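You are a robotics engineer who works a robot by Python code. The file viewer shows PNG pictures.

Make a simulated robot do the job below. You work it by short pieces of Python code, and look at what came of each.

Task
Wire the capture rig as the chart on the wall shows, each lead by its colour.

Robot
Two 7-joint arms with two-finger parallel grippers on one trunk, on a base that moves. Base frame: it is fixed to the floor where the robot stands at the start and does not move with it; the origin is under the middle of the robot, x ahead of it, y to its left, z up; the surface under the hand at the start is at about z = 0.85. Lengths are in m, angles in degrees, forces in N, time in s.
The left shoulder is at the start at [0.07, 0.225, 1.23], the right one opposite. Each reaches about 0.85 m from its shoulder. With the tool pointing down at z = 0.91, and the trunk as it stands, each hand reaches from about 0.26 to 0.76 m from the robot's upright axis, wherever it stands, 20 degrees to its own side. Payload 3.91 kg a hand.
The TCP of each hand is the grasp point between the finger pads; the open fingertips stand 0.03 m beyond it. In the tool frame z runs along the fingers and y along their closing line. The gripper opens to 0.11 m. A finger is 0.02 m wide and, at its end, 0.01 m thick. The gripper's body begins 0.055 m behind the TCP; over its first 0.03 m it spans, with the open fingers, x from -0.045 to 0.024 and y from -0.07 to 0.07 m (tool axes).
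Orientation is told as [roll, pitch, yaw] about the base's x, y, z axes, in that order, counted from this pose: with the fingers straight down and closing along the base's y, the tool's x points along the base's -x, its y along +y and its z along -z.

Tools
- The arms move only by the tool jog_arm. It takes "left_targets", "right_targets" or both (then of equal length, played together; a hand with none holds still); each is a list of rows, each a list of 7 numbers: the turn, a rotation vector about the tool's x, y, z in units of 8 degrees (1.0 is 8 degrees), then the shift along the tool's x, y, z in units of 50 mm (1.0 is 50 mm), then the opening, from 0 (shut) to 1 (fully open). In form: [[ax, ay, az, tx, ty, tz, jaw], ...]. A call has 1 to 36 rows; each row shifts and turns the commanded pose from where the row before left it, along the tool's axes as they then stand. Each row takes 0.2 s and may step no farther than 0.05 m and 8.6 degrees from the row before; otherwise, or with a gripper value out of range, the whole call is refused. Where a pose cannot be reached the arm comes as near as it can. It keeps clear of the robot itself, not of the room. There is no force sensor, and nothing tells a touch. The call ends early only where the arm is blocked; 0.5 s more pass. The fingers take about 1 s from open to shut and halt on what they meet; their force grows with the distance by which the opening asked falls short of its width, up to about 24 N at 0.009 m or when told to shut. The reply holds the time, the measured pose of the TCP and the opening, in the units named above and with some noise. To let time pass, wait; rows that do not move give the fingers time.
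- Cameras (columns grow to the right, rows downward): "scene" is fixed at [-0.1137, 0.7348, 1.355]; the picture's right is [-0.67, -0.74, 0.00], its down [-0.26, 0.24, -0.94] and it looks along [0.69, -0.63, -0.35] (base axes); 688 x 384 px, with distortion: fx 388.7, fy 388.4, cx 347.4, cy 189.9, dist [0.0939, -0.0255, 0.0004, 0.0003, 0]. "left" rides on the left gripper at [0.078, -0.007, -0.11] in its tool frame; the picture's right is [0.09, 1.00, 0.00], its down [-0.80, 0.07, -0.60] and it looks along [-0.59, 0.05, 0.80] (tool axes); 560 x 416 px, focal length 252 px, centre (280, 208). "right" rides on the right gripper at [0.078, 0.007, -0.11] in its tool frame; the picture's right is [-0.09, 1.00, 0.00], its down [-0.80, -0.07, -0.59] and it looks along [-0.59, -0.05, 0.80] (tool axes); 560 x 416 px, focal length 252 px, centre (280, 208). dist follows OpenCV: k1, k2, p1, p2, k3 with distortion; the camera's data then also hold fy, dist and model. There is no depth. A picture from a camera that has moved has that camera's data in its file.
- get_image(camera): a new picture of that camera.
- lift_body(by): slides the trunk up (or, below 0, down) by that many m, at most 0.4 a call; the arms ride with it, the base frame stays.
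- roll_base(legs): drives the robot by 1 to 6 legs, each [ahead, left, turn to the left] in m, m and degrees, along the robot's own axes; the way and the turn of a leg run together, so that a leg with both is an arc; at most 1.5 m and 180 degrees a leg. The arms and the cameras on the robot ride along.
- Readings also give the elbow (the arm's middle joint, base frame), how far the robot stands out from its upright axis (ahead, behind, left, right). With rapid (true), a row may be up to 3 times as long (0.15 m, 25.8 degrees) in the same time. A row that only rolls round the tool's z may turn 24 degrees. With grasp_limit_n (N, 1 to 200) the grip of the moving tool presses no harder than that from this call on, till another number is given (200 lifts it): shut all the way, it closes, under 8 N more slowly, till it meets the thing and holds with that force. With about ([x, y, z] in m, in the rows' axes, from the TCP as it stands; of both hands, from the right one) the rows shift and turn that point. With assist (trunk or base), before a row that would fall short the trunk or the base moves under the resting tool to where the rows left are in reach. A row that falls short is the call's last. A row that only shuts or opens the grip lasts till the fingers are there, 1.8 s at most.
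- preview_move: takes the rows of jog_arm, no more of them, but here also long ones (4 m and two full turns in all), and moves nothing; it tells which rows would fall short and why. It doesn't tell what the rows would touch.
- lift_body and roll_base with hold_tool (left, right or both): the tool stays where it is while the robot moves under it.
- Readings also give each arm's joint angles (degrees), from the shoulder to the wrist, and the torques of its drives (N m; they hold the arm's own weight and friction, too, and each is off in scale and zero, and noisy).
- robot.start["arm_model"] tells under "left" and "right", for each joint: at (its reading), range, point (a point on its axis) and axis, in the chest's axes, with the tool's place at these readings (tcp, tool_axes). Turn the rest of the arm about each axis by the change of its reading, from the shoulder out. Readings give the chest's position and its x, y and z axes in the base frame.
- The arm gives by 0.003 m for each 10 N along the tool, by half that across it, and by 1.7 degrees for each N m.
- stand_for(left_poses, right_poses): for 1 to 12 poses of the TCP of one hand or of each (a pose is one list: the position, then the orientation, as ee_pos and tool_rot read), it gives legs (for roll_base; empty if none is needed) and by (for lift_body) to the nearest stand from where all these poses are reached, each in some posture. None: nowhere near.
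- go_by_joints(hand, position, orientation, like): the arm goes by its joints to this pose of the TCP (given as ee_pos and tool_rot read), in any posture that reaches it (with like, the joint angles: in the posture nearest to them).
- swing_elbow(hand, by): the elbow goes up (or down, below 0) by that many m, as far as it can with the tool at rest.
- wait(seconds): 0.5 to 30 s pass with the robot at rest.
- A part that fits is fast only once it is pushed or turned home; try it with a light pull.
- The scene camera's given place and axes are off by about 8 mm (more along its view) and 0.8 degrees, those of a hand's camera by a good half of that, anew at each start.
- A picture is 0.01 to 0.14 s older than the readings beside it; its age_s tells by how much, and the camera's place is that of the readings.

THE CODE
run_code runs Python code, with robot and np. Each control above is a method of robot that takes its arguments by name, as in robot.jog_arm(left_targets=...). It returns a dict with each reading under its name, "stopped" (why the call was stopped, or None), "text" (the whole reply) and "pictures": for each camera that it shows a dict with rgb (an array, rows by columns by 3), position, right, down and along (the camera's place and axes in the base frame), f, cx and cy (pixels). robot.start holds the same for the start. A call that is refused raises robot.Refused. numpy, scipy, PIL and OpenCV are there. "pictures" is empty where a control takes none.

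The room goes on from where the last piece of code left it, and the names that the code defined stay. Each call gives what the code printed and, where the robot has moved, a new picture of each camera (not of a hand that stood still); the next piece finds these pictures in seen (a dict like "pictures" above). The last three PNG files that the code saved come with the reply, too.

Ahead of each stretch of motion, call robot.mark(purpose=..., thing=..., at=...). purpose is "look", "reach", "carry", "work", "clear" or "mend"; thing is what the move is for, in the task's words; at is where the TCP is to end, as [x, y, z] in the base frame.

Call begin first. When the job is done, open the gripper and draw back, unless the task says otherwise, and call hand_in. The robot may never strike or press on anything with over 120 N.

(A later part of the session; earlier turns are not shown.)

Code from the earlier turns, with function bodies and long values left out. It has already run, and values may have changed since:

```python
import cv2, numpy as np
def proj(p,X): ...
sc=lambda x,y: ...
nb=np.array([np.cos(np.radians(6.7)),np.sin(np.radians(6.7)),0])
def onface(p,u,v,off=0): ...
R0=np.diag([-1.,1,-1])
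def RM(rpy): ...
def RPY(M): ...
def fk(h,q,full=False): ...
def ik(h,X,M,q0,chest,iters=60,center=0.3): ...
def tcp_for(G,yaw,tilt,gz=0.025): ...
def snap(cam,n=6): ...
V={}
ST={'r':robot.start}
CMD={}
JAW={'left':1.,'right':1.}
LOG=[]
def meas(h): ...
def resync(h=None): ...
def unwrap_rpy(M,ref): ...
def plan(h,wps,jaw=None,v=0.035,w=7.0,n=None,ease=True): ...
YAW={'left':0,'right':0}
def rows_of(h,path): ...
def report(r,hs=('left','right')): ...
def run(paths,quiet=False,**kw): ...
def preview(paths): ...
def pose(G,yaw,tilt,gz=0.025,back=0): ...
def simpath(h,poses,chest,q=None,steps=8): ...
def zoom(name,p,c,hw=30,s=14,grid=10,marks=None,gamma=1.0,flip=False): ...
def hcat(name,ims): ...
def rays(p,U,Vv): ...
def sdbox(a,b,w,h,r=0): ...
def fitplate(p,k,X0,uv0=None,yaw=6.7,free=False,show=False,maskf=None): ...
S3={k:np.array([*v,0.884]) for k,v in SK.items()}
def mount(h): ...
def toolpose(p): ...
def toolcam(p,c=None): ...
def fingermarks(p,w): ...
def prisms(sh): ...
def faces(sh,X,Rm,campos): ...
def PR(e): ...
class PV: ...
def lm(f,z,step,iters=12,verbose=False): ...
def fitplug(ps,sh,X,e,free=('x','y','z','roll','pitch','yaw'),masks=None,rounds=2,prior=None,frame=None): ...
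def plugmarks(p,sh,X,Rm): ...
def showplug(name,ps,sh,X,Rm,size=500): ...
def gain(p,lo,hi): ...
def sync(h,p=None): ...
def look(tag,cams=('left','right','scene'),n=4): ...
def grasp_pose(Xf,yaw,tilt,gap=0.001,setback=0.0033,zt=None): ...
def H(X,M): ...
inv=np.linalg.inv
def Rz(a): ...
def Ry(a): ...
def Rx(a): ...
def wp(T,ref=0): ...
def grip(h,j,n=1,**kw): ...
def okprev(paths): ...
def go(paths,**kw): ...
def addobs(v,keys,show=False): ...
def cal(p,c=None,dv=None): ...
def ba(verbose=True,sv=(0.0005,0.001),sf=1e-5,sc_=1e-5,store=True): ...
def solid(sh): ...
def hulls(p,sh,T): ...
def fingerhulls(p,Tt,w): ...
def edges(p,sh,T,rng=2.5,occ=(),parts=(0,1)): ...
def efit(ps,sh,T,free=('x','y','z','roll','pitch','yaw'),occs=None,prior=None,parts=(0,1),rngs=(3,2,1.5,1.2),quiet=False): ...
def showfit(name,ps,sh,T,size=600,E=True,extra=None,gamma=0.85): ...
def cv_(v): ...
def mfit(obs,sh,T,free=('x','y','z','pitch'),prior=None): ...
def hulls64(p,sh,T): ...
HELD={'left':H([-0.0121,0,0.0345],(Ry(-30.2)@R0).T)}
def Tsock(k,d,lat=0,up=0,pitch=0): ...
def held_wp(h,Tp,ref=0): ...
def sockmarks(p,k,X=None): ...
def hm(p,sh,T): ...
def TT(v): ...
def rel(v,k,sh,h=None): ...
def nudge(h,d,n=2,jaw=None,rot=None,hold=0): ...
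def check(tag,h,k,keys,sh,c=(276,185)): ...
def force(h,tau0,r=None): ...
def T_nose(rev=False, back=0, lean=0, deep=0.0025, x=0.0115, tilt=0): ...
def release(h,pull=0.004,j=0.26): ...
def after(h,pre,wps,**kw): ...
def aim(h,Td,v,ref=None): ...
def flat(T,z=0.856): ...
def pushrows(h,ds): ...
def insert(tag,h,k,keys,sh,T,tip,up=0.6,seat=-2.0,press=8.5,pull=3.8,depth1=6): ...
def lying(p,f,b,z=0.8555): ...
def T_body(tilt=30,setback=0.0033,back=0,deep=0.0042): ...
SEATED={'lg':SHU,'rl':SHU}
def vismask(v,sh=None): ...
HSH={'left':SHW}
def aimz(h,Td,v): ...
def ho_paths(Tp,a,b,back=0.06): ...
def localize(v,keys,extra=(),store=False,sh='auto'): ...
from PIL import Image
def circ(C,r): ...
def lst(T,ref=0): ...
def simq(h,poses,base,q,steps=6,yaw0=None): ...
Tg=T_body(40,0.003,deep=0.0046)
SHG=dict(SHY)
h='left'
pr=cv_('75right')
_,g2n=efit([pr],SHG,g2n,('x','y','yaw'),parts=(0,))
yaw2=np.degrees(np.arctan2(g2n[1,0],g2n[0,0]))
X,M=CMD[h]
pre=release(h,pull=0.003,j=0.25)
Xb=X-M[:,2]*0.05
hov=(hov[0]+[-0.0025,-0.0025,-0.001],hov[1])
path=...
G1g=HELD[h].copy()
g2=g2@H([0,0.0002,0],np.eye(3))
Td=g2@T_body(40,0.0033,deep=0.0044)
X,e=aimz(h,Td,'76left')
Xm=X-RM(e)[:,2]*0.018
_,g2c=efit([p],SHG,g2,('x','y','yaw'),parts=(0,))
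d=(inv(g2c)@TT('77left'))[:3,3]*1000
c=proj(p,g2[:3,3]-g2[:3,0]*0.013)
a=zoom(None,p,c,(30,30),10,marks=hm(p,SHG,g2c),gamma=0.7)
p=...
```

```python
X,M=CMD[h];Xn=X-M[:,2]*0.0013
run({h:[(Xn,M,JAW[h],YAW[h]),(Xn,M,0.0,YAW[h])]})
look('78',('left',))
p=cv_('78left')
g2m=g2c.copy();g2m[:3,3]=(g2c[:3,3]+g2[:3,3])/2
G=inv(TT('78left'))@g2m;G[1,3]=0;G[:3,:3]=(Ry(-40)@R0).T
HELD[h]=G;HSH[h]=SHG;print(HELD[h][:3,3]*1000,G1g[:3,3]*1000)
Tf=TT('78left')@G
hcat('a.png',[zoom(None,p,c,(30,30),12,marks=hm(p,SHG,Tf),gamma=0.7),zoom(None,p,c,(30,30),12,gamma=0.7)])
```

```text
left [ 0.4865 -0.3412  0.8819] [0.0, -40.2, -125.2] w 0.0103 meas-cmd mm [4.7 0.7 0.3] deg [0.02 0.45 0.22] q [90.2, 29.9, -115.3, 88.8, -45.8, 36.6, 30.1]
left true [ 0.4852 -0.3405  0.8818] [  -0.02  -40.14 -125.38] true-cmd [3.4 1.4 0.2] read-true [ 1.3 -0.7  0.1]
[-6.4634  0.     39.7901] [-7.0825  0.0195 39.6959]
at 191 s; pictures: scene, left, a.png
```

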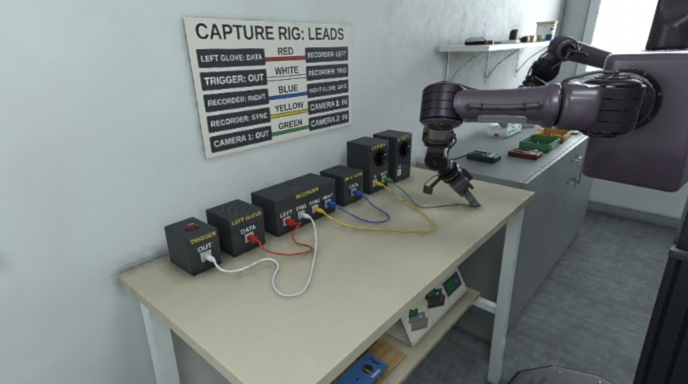

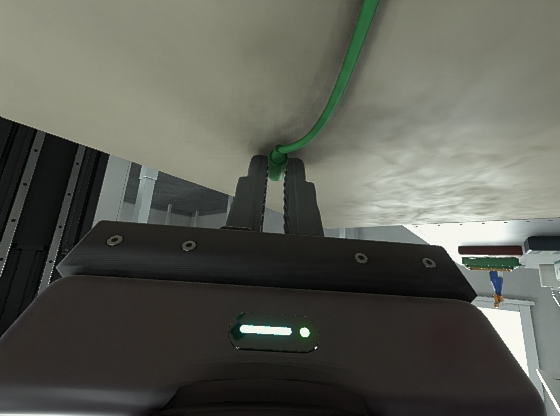

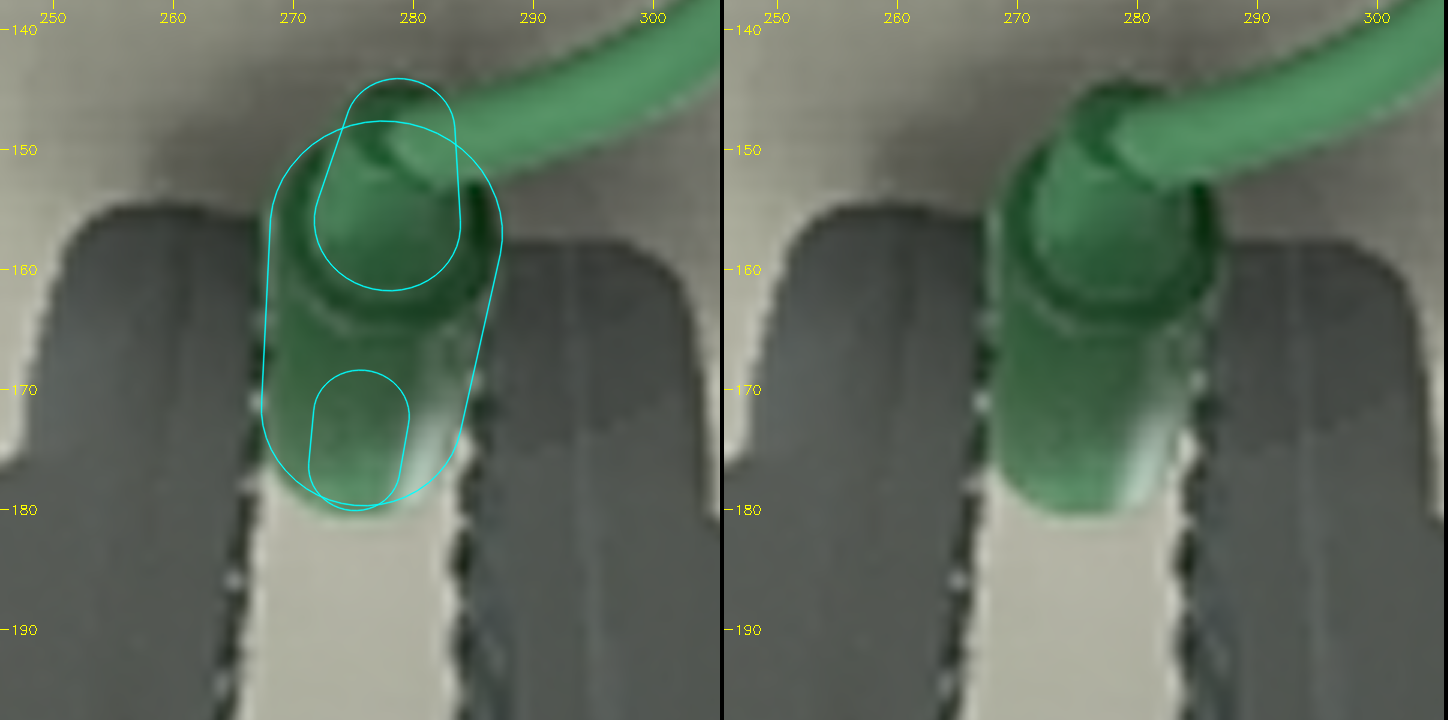

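```python
HELD[h]=HELD[h]@H([0,0,0.0005],np.eye(3))
robot.mark(purpose='carry',thing='green plug to CAMERA 2 IN',at=held_wp(h,Tsock('c2i',-0.021))[0].tolist())
wps=[held_wp(h,H([0.471,-0.368,0.876],Rz(-123)),-120),
     held_wp(h,H([0.565,-0.40,0.902],Rz(-83)),-80),
     held_wp(h,H([0.675,-0.40,0.906],Rz(-30)),-30),
     held_wp(h,Tsock('c2i',-0.055,-0.003,0.008),0),
     held_wp(h,Tsock('c2i',-0.021,-0.0022,0.001))]
path=plan(h,wps,v=0.027,w=7.5)
for q in path: print(q[0].round(3),RPY(q[1]).round(0),q[2])
go({h:path})
T,tip=check('79',h,'c2i',['c2i','c1o','c1i'],SHG,c=(276,176))
```

```text
[ 0.486 -0.342  0.897] [   0.  -40. -124.] 0.0
[ 0.5   -0.345  0.911] [   0.  -40. -117.] 0.0
[ 0.514 -0.351  0.918] [   0.  -40. -109.] 0.0
[ 0.527 -0.357  0.922] [   0.  -40. -102.] 0.0
[ 0.541 -0.363  0.925] [  0. -40. -95.] 0.0
[ 0.554 -0.368  0.927] [  0. -40. -87.] 0.0
[ 0.567 -0.371  0.928] [  0. -40. -80.] 0.0
[ 0.579 -0.374  0.929] [  0. -40. -72.] 0.0
[ 0.591 -0.377  0.93 ] [  0. -40. -65.] 0.0
[ 0.603 -0.38   0.931] [  0. -40. -57.] 0.0
[ 0.615 -0.382  0.931] [  0. -40. -50.] 0.0
[ 0.627 -0.384  0.932] [  0. -40. -42.] 0.0
[ 0.64  -0.385  0.932] [  0. -40. -35.] 0.0
[ 0.653 -0.385  0.932] [ -0. -40. -27.] 0.0
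[ 0.664 -0.385  0.931] [ -0. -40. -20.] 0.0
[ 0.674 -0.384  0.93 ] [  0. -40. -12.] 0.0
[ 0.685 -0.384  0.929] [  0. -40.  -5.] 0.0
[ 0.7   -0.383  0.926] [  0. -40.   2.] 0.0
[ 0.725 -0.381  0.922] [  0. -40.   7.] 0.0
[ 0.746 -0.378  0.918] [  0. -40.   7.] 0.0
[ 0.756 -0.376  0.916] [  0. -40.   7.] 0.0
left [ 0.7563 -0.3754  0.9159] [-0.2, -40.0, 7.2] w 0.0104 meas-cmd mm [0.1 0.7 0.3] deg [-0.15 -0.02  0.37] q [78.3, 1.8, -89.6, 50.1, -53.4, -39.7, 132.4]
left true [ 0.7559 -0.3753  0.9168] [ -0.21 -40.05   7.32] true-cmd [-0.3  0.8  1.3] read-true [ 0.4 -0.1 -0.9]
loc 79left ['c2i:ok', 'c1o:ok', 'c1i:ok'] [-0.06  1.19 -1.48] res [ 0.1  0.3  0.1 -0.6 -0.1 -0.3]
front [-21.1    0.03   0.77] tip [-11.6    0.11   0.77] rpy [-0.21 -0.04  0.51]
at 195 s; pictures: scene, left, a.png
```

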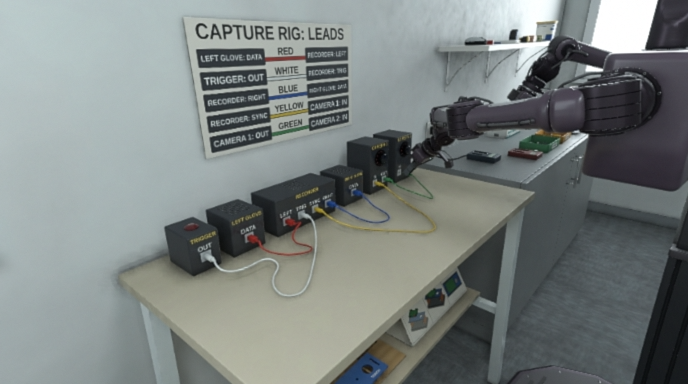

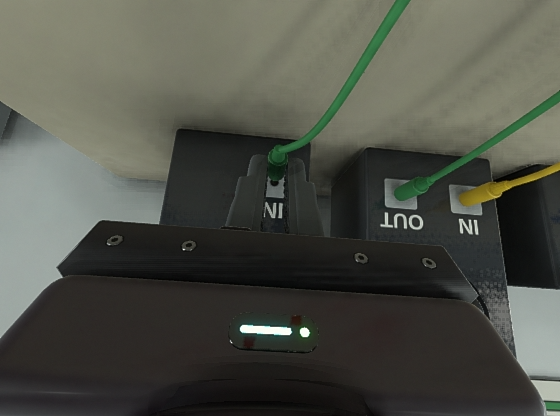

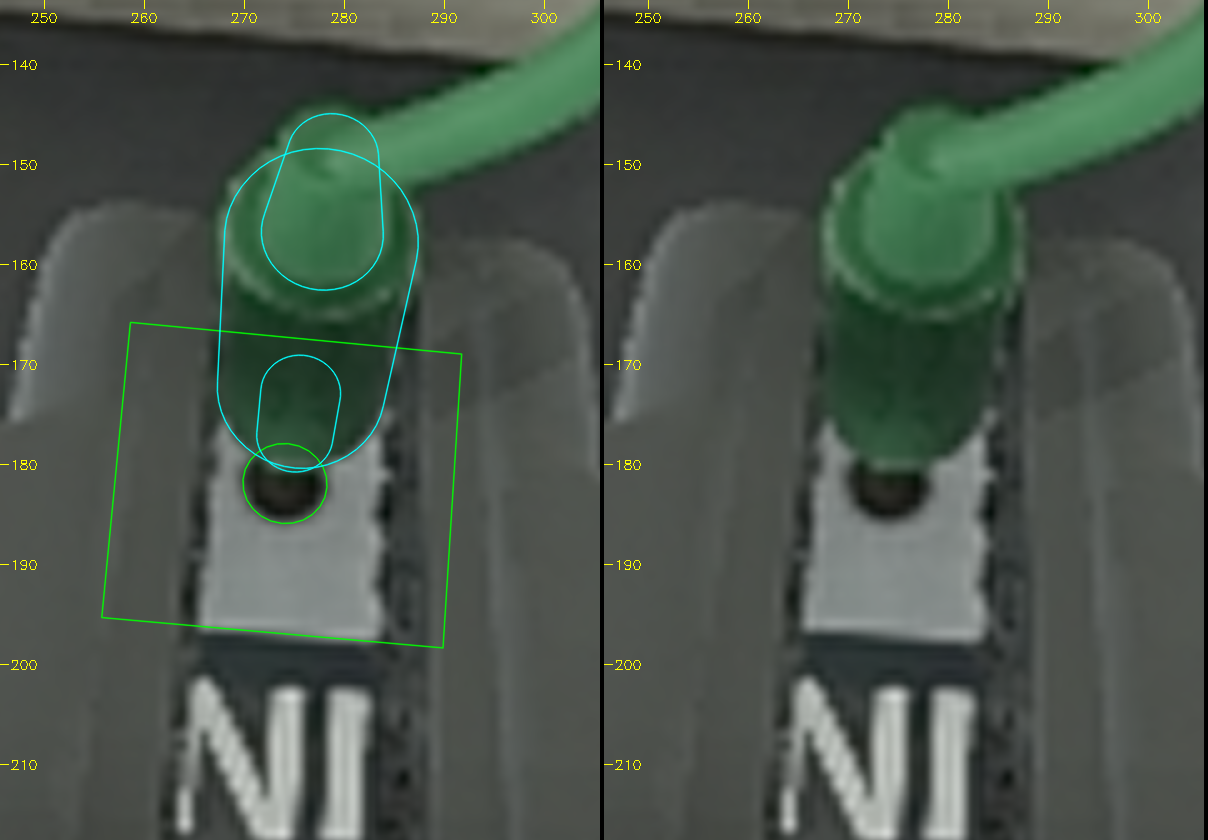

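```python
X,M=CMD[h]
okp=okprev({h:[(X+nb*d,M,0.0,YAW[h]) for d in (0.01,0.02,0.03,0.036)]});print(okp)
if okp[0]: ok,q0=insert('80',h,'c2i',['c1o','c1i'],SHG,T,tip,up=-0.2,seat=0.3,press=6.5,pull=4.5,depth1=5)
```

```text
(True, 'every row is in reach')
half-way force [ 4.8 -0.3  1.6]
left true [ 0.7706 -0.3733  0.915 ] [ -0.28 -39.71   7.15] true-cmd [-2.1  1.   0.5] read-true [ 1.8 -0.   0.6]
loc 80aleft ['c1o:ok', 'c1i:ok'] [ 0.22  0.67 -0.36] res [ 0.4 -0.1 -0.3  0.1]
front [-6.21 -0.37 -0.03] tip [ 3.29 -0.32 -0.08] rpy [-0.22  0.29  0.27]
press force [18.9 -1.9  0.1]
left true [ 0.7776 -0.3734  0.9164] [  0.08 -38.85   6.66] true-cmd [-7.1 -0.6  1.8] read-true [-0.   1.4 -0.8]
loc none ['c1o:REJECT[0.7 4.6 3.3 0. ],40', 'c1i:REJECT[ 1.9  5.5  2.9 -0. ],40']
front [ 0.08 -2.01  1.24] tip [ 9.58 -2.01  1.05] rpy [0.06 1.15 0.01]
overshoot 7.570245803499769
pull force [-3.1  1.1 -1.2]
left true [ 0.7773 -0.3718  0.9143] [ -0.39 -40.15   7.29] true-cmd [ 4.5  2.5 -0.3] read-true [-0.2 -1.4 -0.3]
loc 80cleft ['c1o:ok', 'c1i:ok'] [-0.1   0.4  -0.26] res [ 0.2 -0.1 -0.1  0.1]
front [ 0.51  0.07 -0.41] tip [10.01  0.13 -0.39] rpy [-0.29 -0.15  0.34]
HOLDS
at 199 s; pictures: scene, left, a.png
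```

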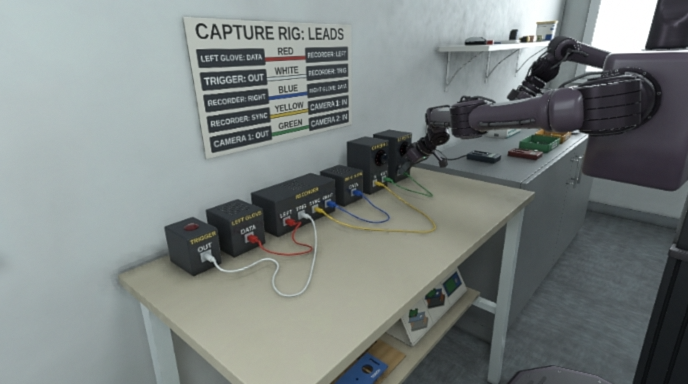

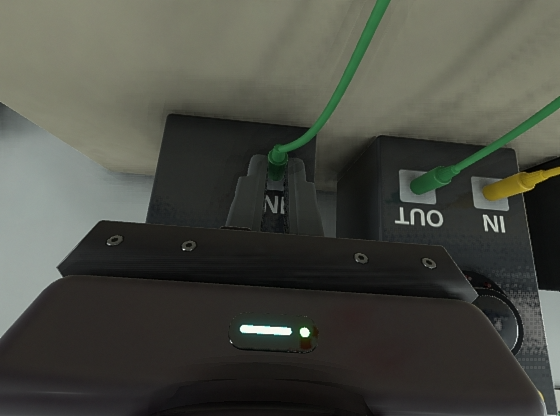

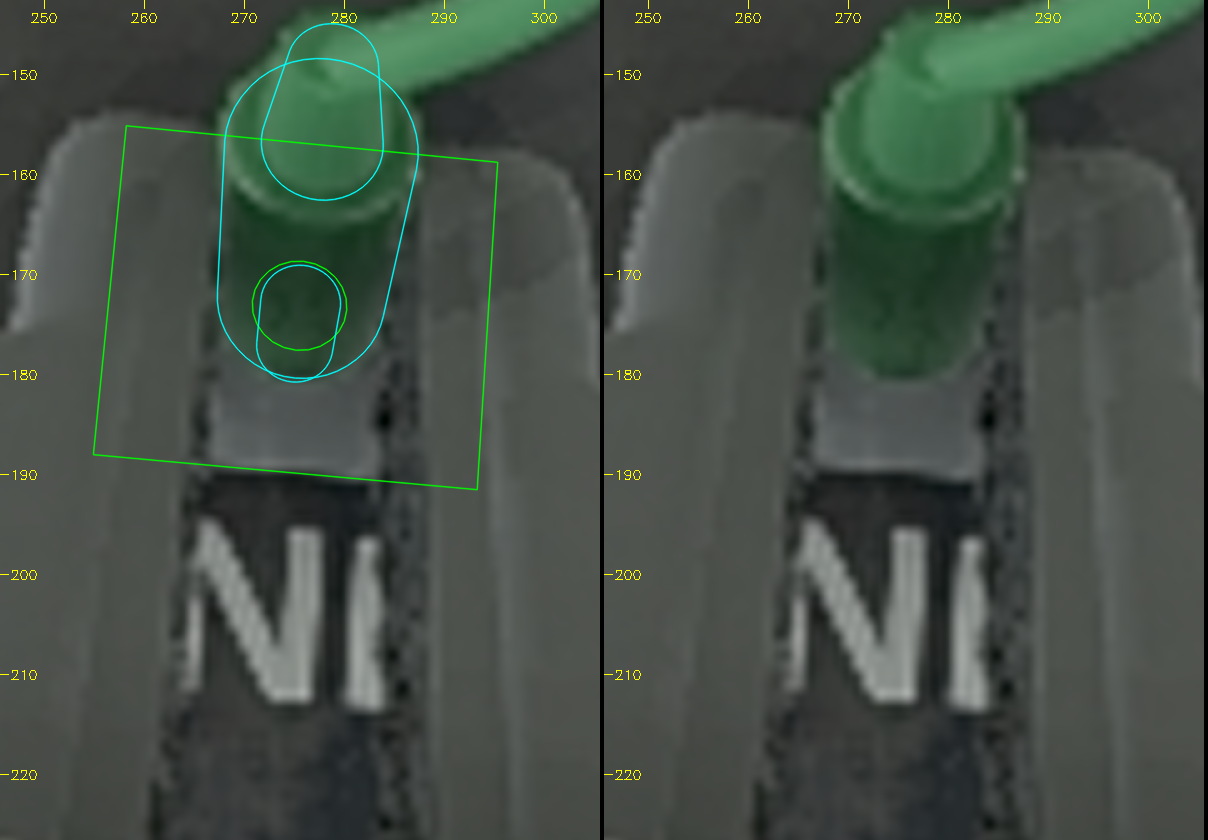

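```python
pushrows(h,[[-1.1,0,0]]*2);print(force(h,q0))
T,tip=check('81',h,'c2i',['c1o','c1i'],SHG,c=(276,176))
hcat('a.png',[zoom(None,cal(V[v]),(276,180),(18,36),12,gamma=0.6) for v in ('80bleft','81left','74bleft','75left')])
for v in ('80bleft','81left','74bleft','75left'):
    a=V[v]['avg'];col=a[176:195,273:278].mean(1);g=col[:,1]-col[:,0];l=col.mean(1)
    print(v,'green',g[:9].round(0),'lum',l[9:].round(0))
```

```text
[-8.2  3.3  0.5]
left true [ 0.7752 -0.3727  0.9147] [ -0.2  -40.32   7.02] true-cmd [3.5 1.7 0.2] read-true [ 1.7 -0.5 -0.8]
loc 81left ['c1o:ok', 'c1i:ok'] [ 1.06  0.72 -0.41] res [ 0.7 -0.2 -0.6  0.2]
front [-0.47 -0.48 -0.05] tip [ 9.03 -0.45  0.  ] rpy [-0.15 -0.32  0.18]
80bleft green [18. 19. 19. 17. 13.  8.  5.  5.  5.] lum [48. 50. 52. 56. 64. 14.  9. 13. 16. 15.]
81left green [20. 22. 22. 20. 15.  9.  5.  5.  5.] lum [56. 57. 59. 62. 69. 23. 13. 18. 19. 18.]
74bleft green [16. 16. 16. 15. 12.  8.  5.  5.  4.] lum [47. 51. 53. 57. 55. 12.  9. 12. 14. 14.]
75left green [17. 18. 18. 18. 14. 10.  6.  5.  5.] lum [50. 51. 54. 57. 65. 14.  9. 12. 15. 16.]
at 199 s; pictures: scene, a.png
```

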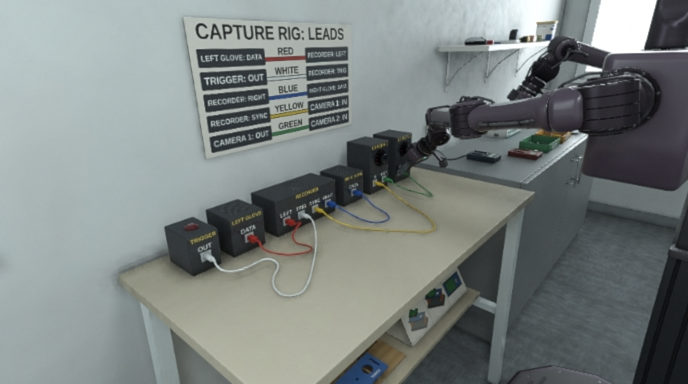

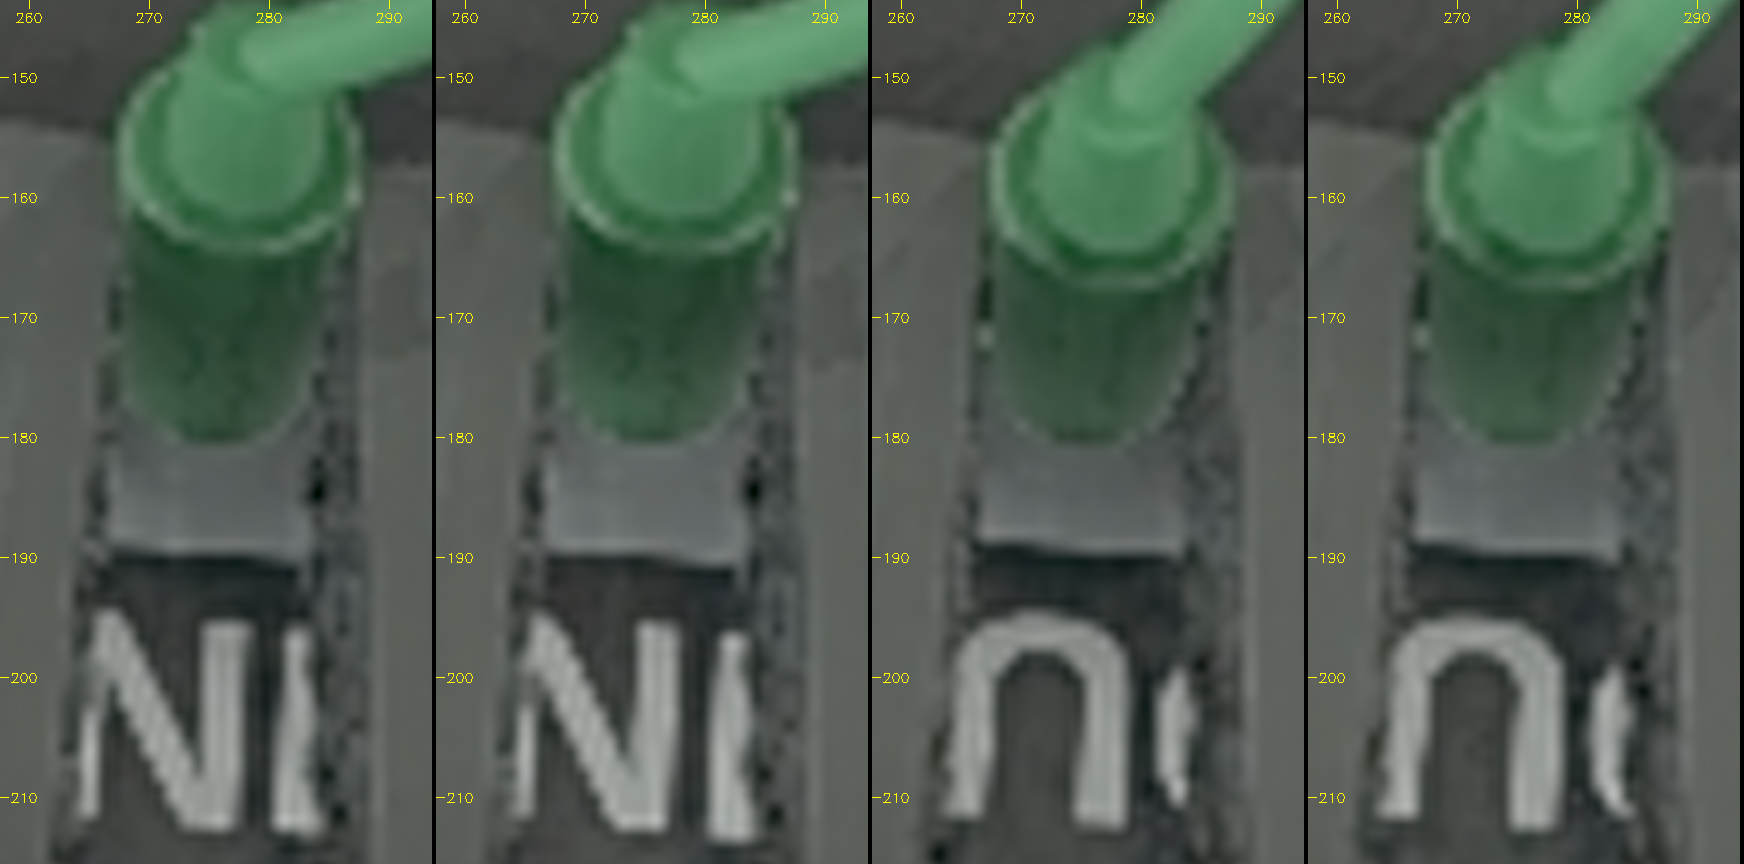

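```python
X,M=CMD[h]
end=([0.58,-0.31,1.07],[0,-22,6.8],0.6)
robot.mark(purpose='clear',thing='green plug in CAMERA 2 IN',at=list(end[0]))
pre=release(h,pull=0.0025,j=0.25)
Xb=X-M[:,2]*0.05+nb*0.0025
path=after(h,pre,[(Xb,[0,-40,6.8],0.25),end],v=0.035,w=7)
for q in path: print(q[0].round(3),RPY(q[1]).round(0),round(q[2],2))
go({h:path})
SEATED['c2i']=SHG; HSH[h]=None
look('82',('left','right','scene'));localize('82left',['c2i','c1o','c1i','rg'])
p=cv_('82left')
mk=[]
for k in ('c2i','c1o','c1i','rg'): mk+=hm(p,SEATED[k],Tsock(k,0))[:1]
uv=proj(p,np.array([S3[k] for k in ('c2i','rg')]));c=uv.mean(0)
a=zoom(None,p,c,(135,36),7,grid=20,marks=mk,gamma=0.7);b=zoom(None,p,c,(135,36),7,grid=20,gamma=0.7)
Image.fromarray(np.vstack([a,b])).save('a.png')
ps=V['82scene']
zoom('b.png',ps,(305,160),(155,150),5,grid=50,gamma=0.8)
```

```text
[ 0.774 -0.374  0.915] [  0. -40.   7.] 0.0
[ 0.774 -0.374  0.915] [  0. -40.   7.] 0.25
[ 0.774 -0.374  0.915] [  0. -40.   7.] 0.25
[ 0.762 -0.377  0.931] [  0. -40.   7.] 0.25
[ 0.739 -0.378  0.956] [  0. -40.   7.] 0.25
[ 0.714 -0.375  0.979] [  0. -39.   7.] 0.26
[ 0.689 -0.369  1.001] [  0. -37.   7.] 0.3
[ 0.663 -0.36   1.021] [ -0. -35.   7.] 0.35
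[ 0.637 -0.347  1.039] [  0. -31.   7.] 0.42
[ 0.611 -0.331  1.055] [  0. -27.   7.] 0.5
[ 0.59  -0.317  1.065] [ -0. -24.   7.] 0.56
[ 0.58 -0.31  1.07] [  0. -22.   7.] 0.6
left [ 0.5824 -0.3097  1.0702] [0.2, -22.1, 6.9] w 0.0655 meas-cmd mm [2.4 0.3 0.2] deg [ 0.2  -0.08  0.18] q [110.0, 21.6, -98.1, 97.7, -84.2, -3.8, 172.9]
left true [ 0.5824 -0.3096  1.0692] [  0.19 -22.14   7.19] true-cmd [ 2.4  0.4 -0.8] read-true [-0.  -0.1  1. ]
right true [ 0.5393 -0.6215  1.0901] [  0.35 -30.15  34.6 ] true-cmd [ 0.5 -2.1  0.1] read-true [-0.1  1.2  1.3]
loc 82left ['c2i:ok', 'c1o:ok', 'c1i:ok', 'rg:ok'] [ 0.74 -0.7  -1.05] res [-0.  -0.3  0.5 -0.4  0.2 -0.1 -0.9  0.6]
at 203 s; pictures: scene, left, a.png, b.png
```

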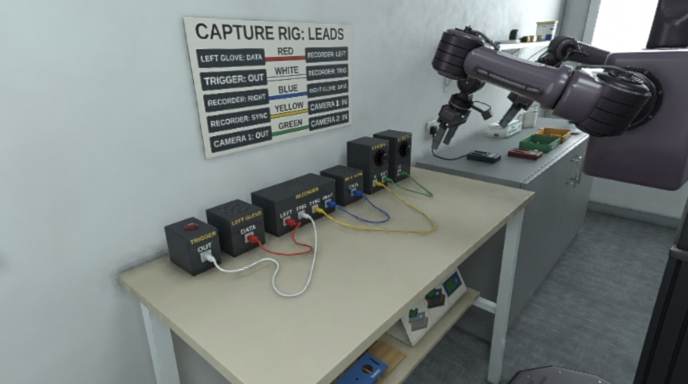

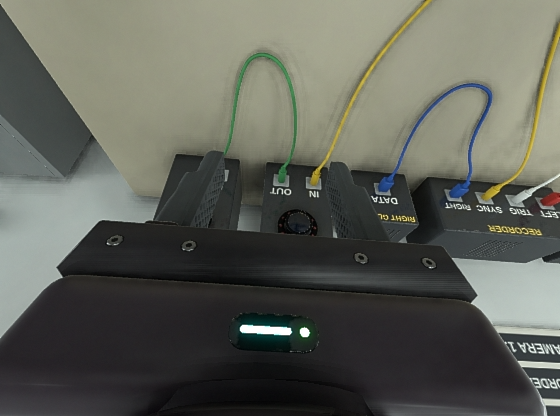

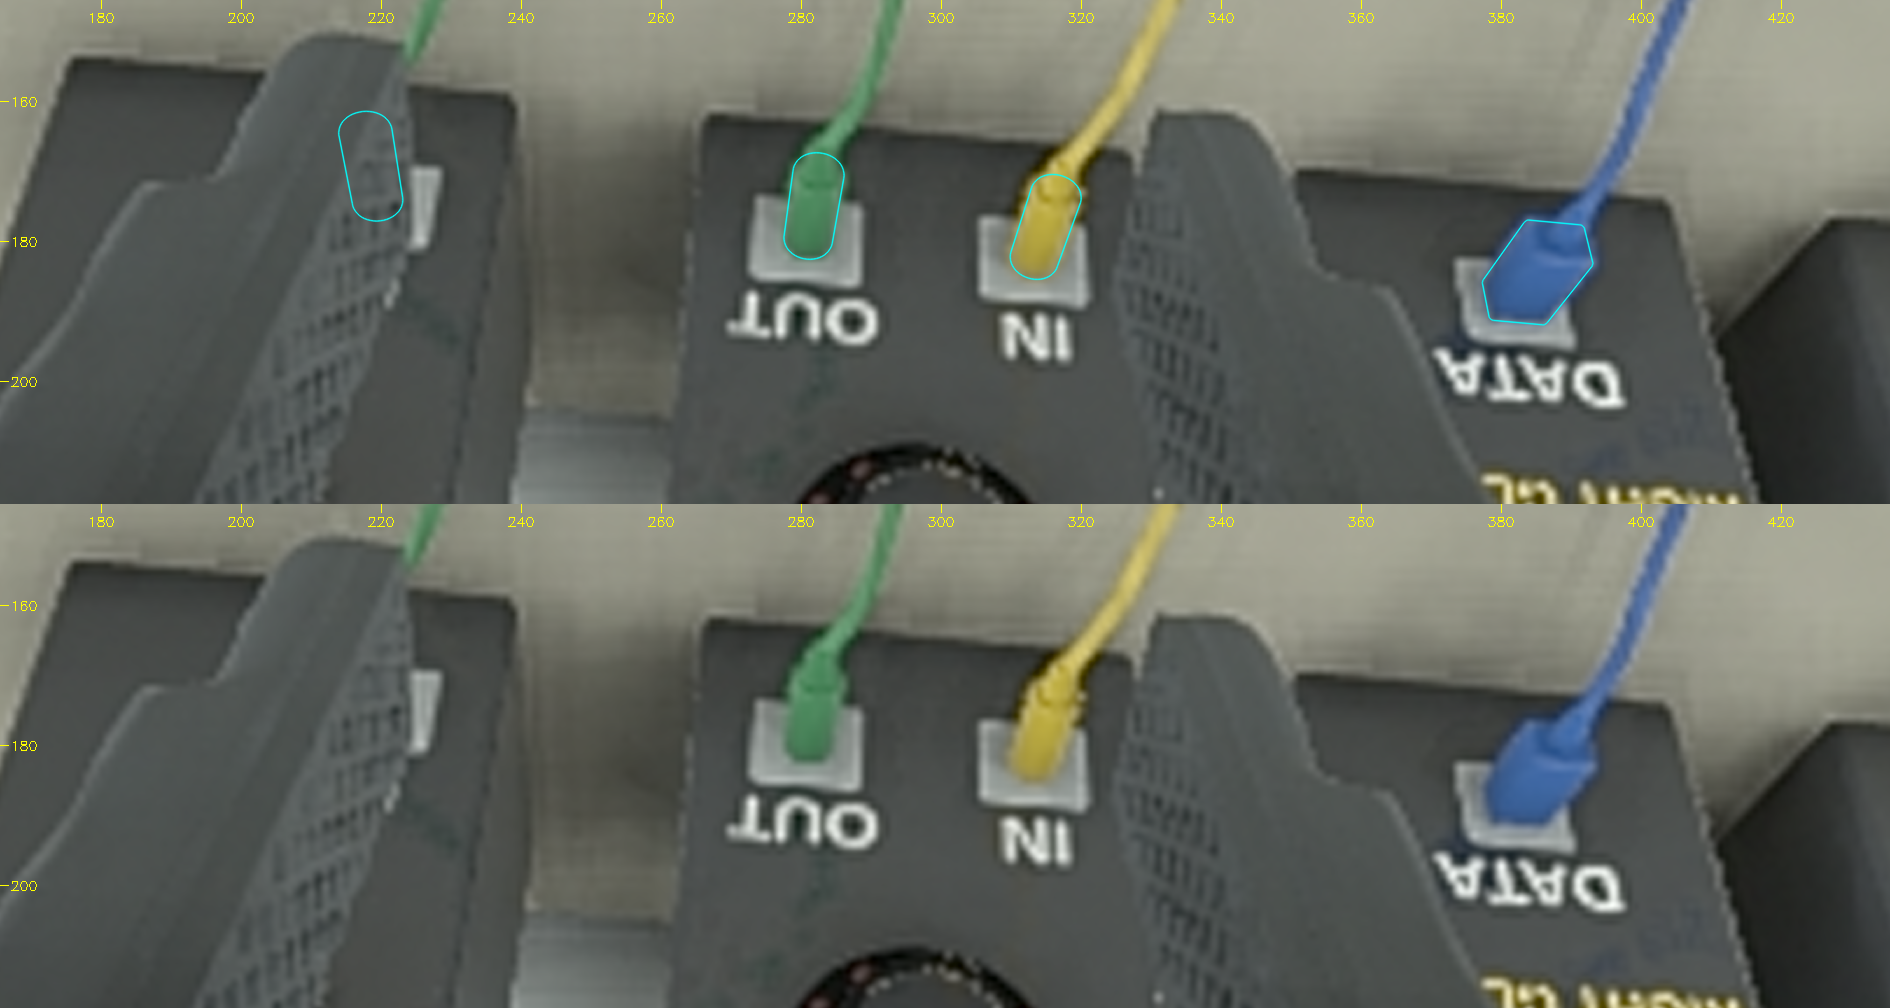

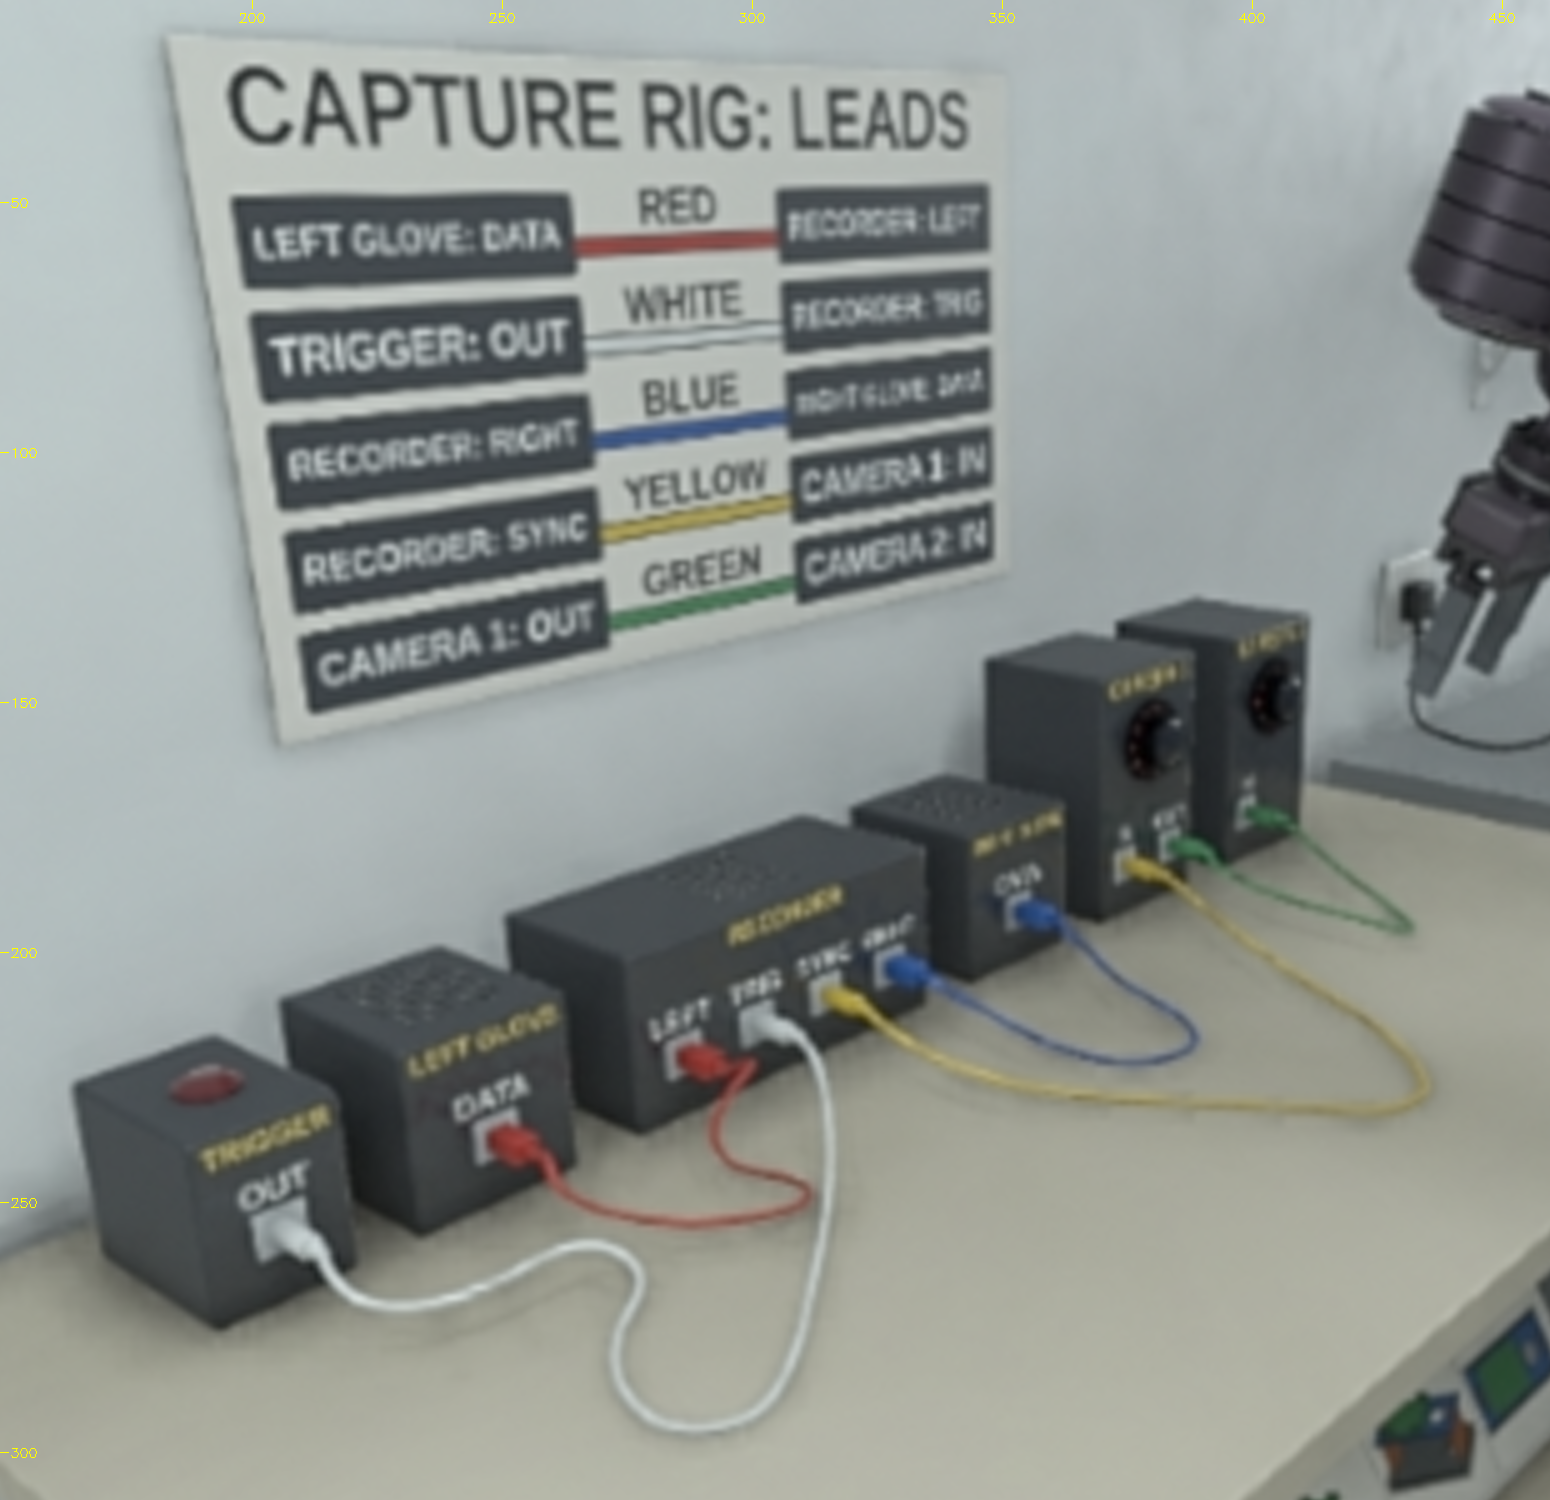

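```python
ps=snap('scene',8)
a=zoom(None,ps,(390,177),(26,16),20,gamma=0.7)
p0=V['0scene']
b=zoom(None,p0,(290,205),(135,80),4,grid=50,gamma=0.8);c=zoom(None,ps,(290,205),(135,80),4,grid=50,gamma=0.8)
hcat('a.png',[a]);Image.fromarray(np.vstack([b,c])).save('b.png')
print(ST['r']['left_grip_width'],ST['r']['right_grip_width'],meas('left')[0],meas('right')[0])
print([ (i,r['stopped']) for i,r in enumerate(LOG) if r.get('stopped')])
```

```text
0.0655 0.0269 [ 0.5824 -0.3097  1.0702] [ 0.5392 -0.6203  1.0914]
[]
at 203 s; pictures: a.png, b.png
```

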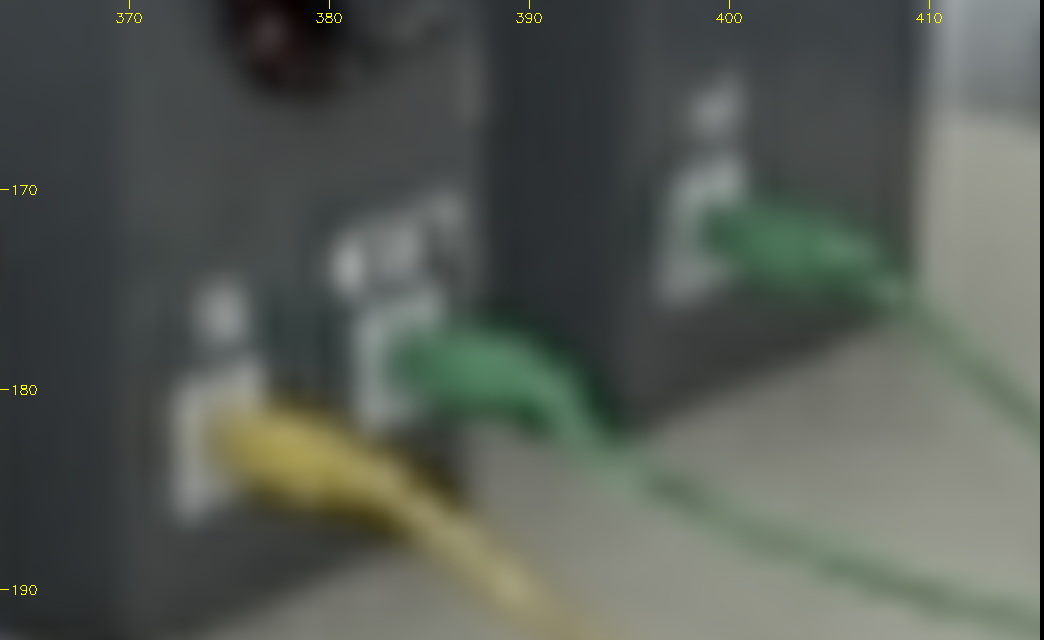

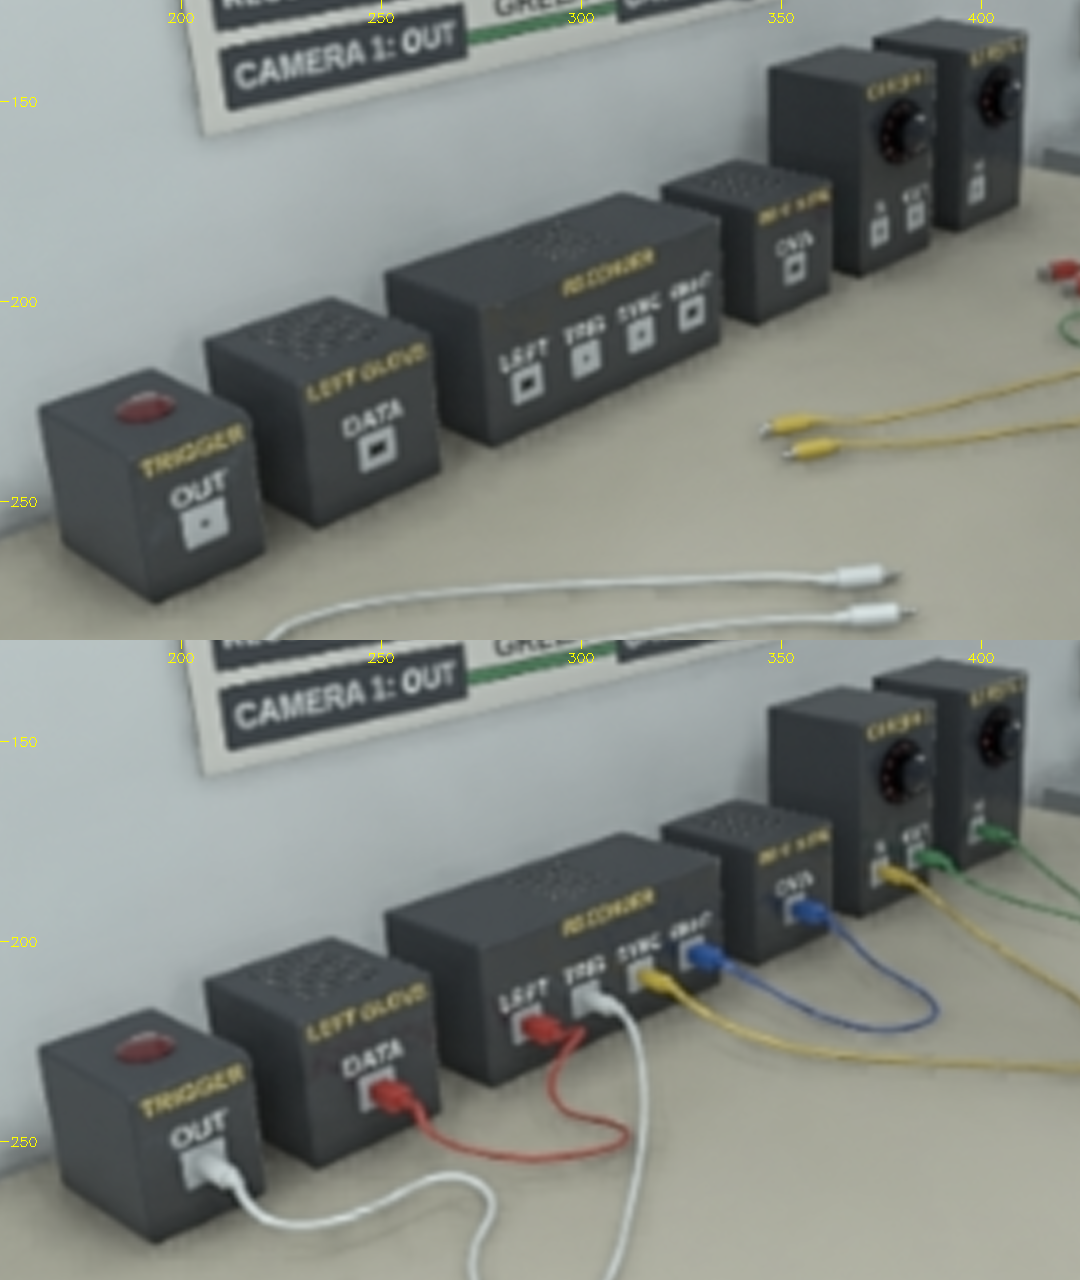

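Request:
hand_in()

```text
Handed in.
```

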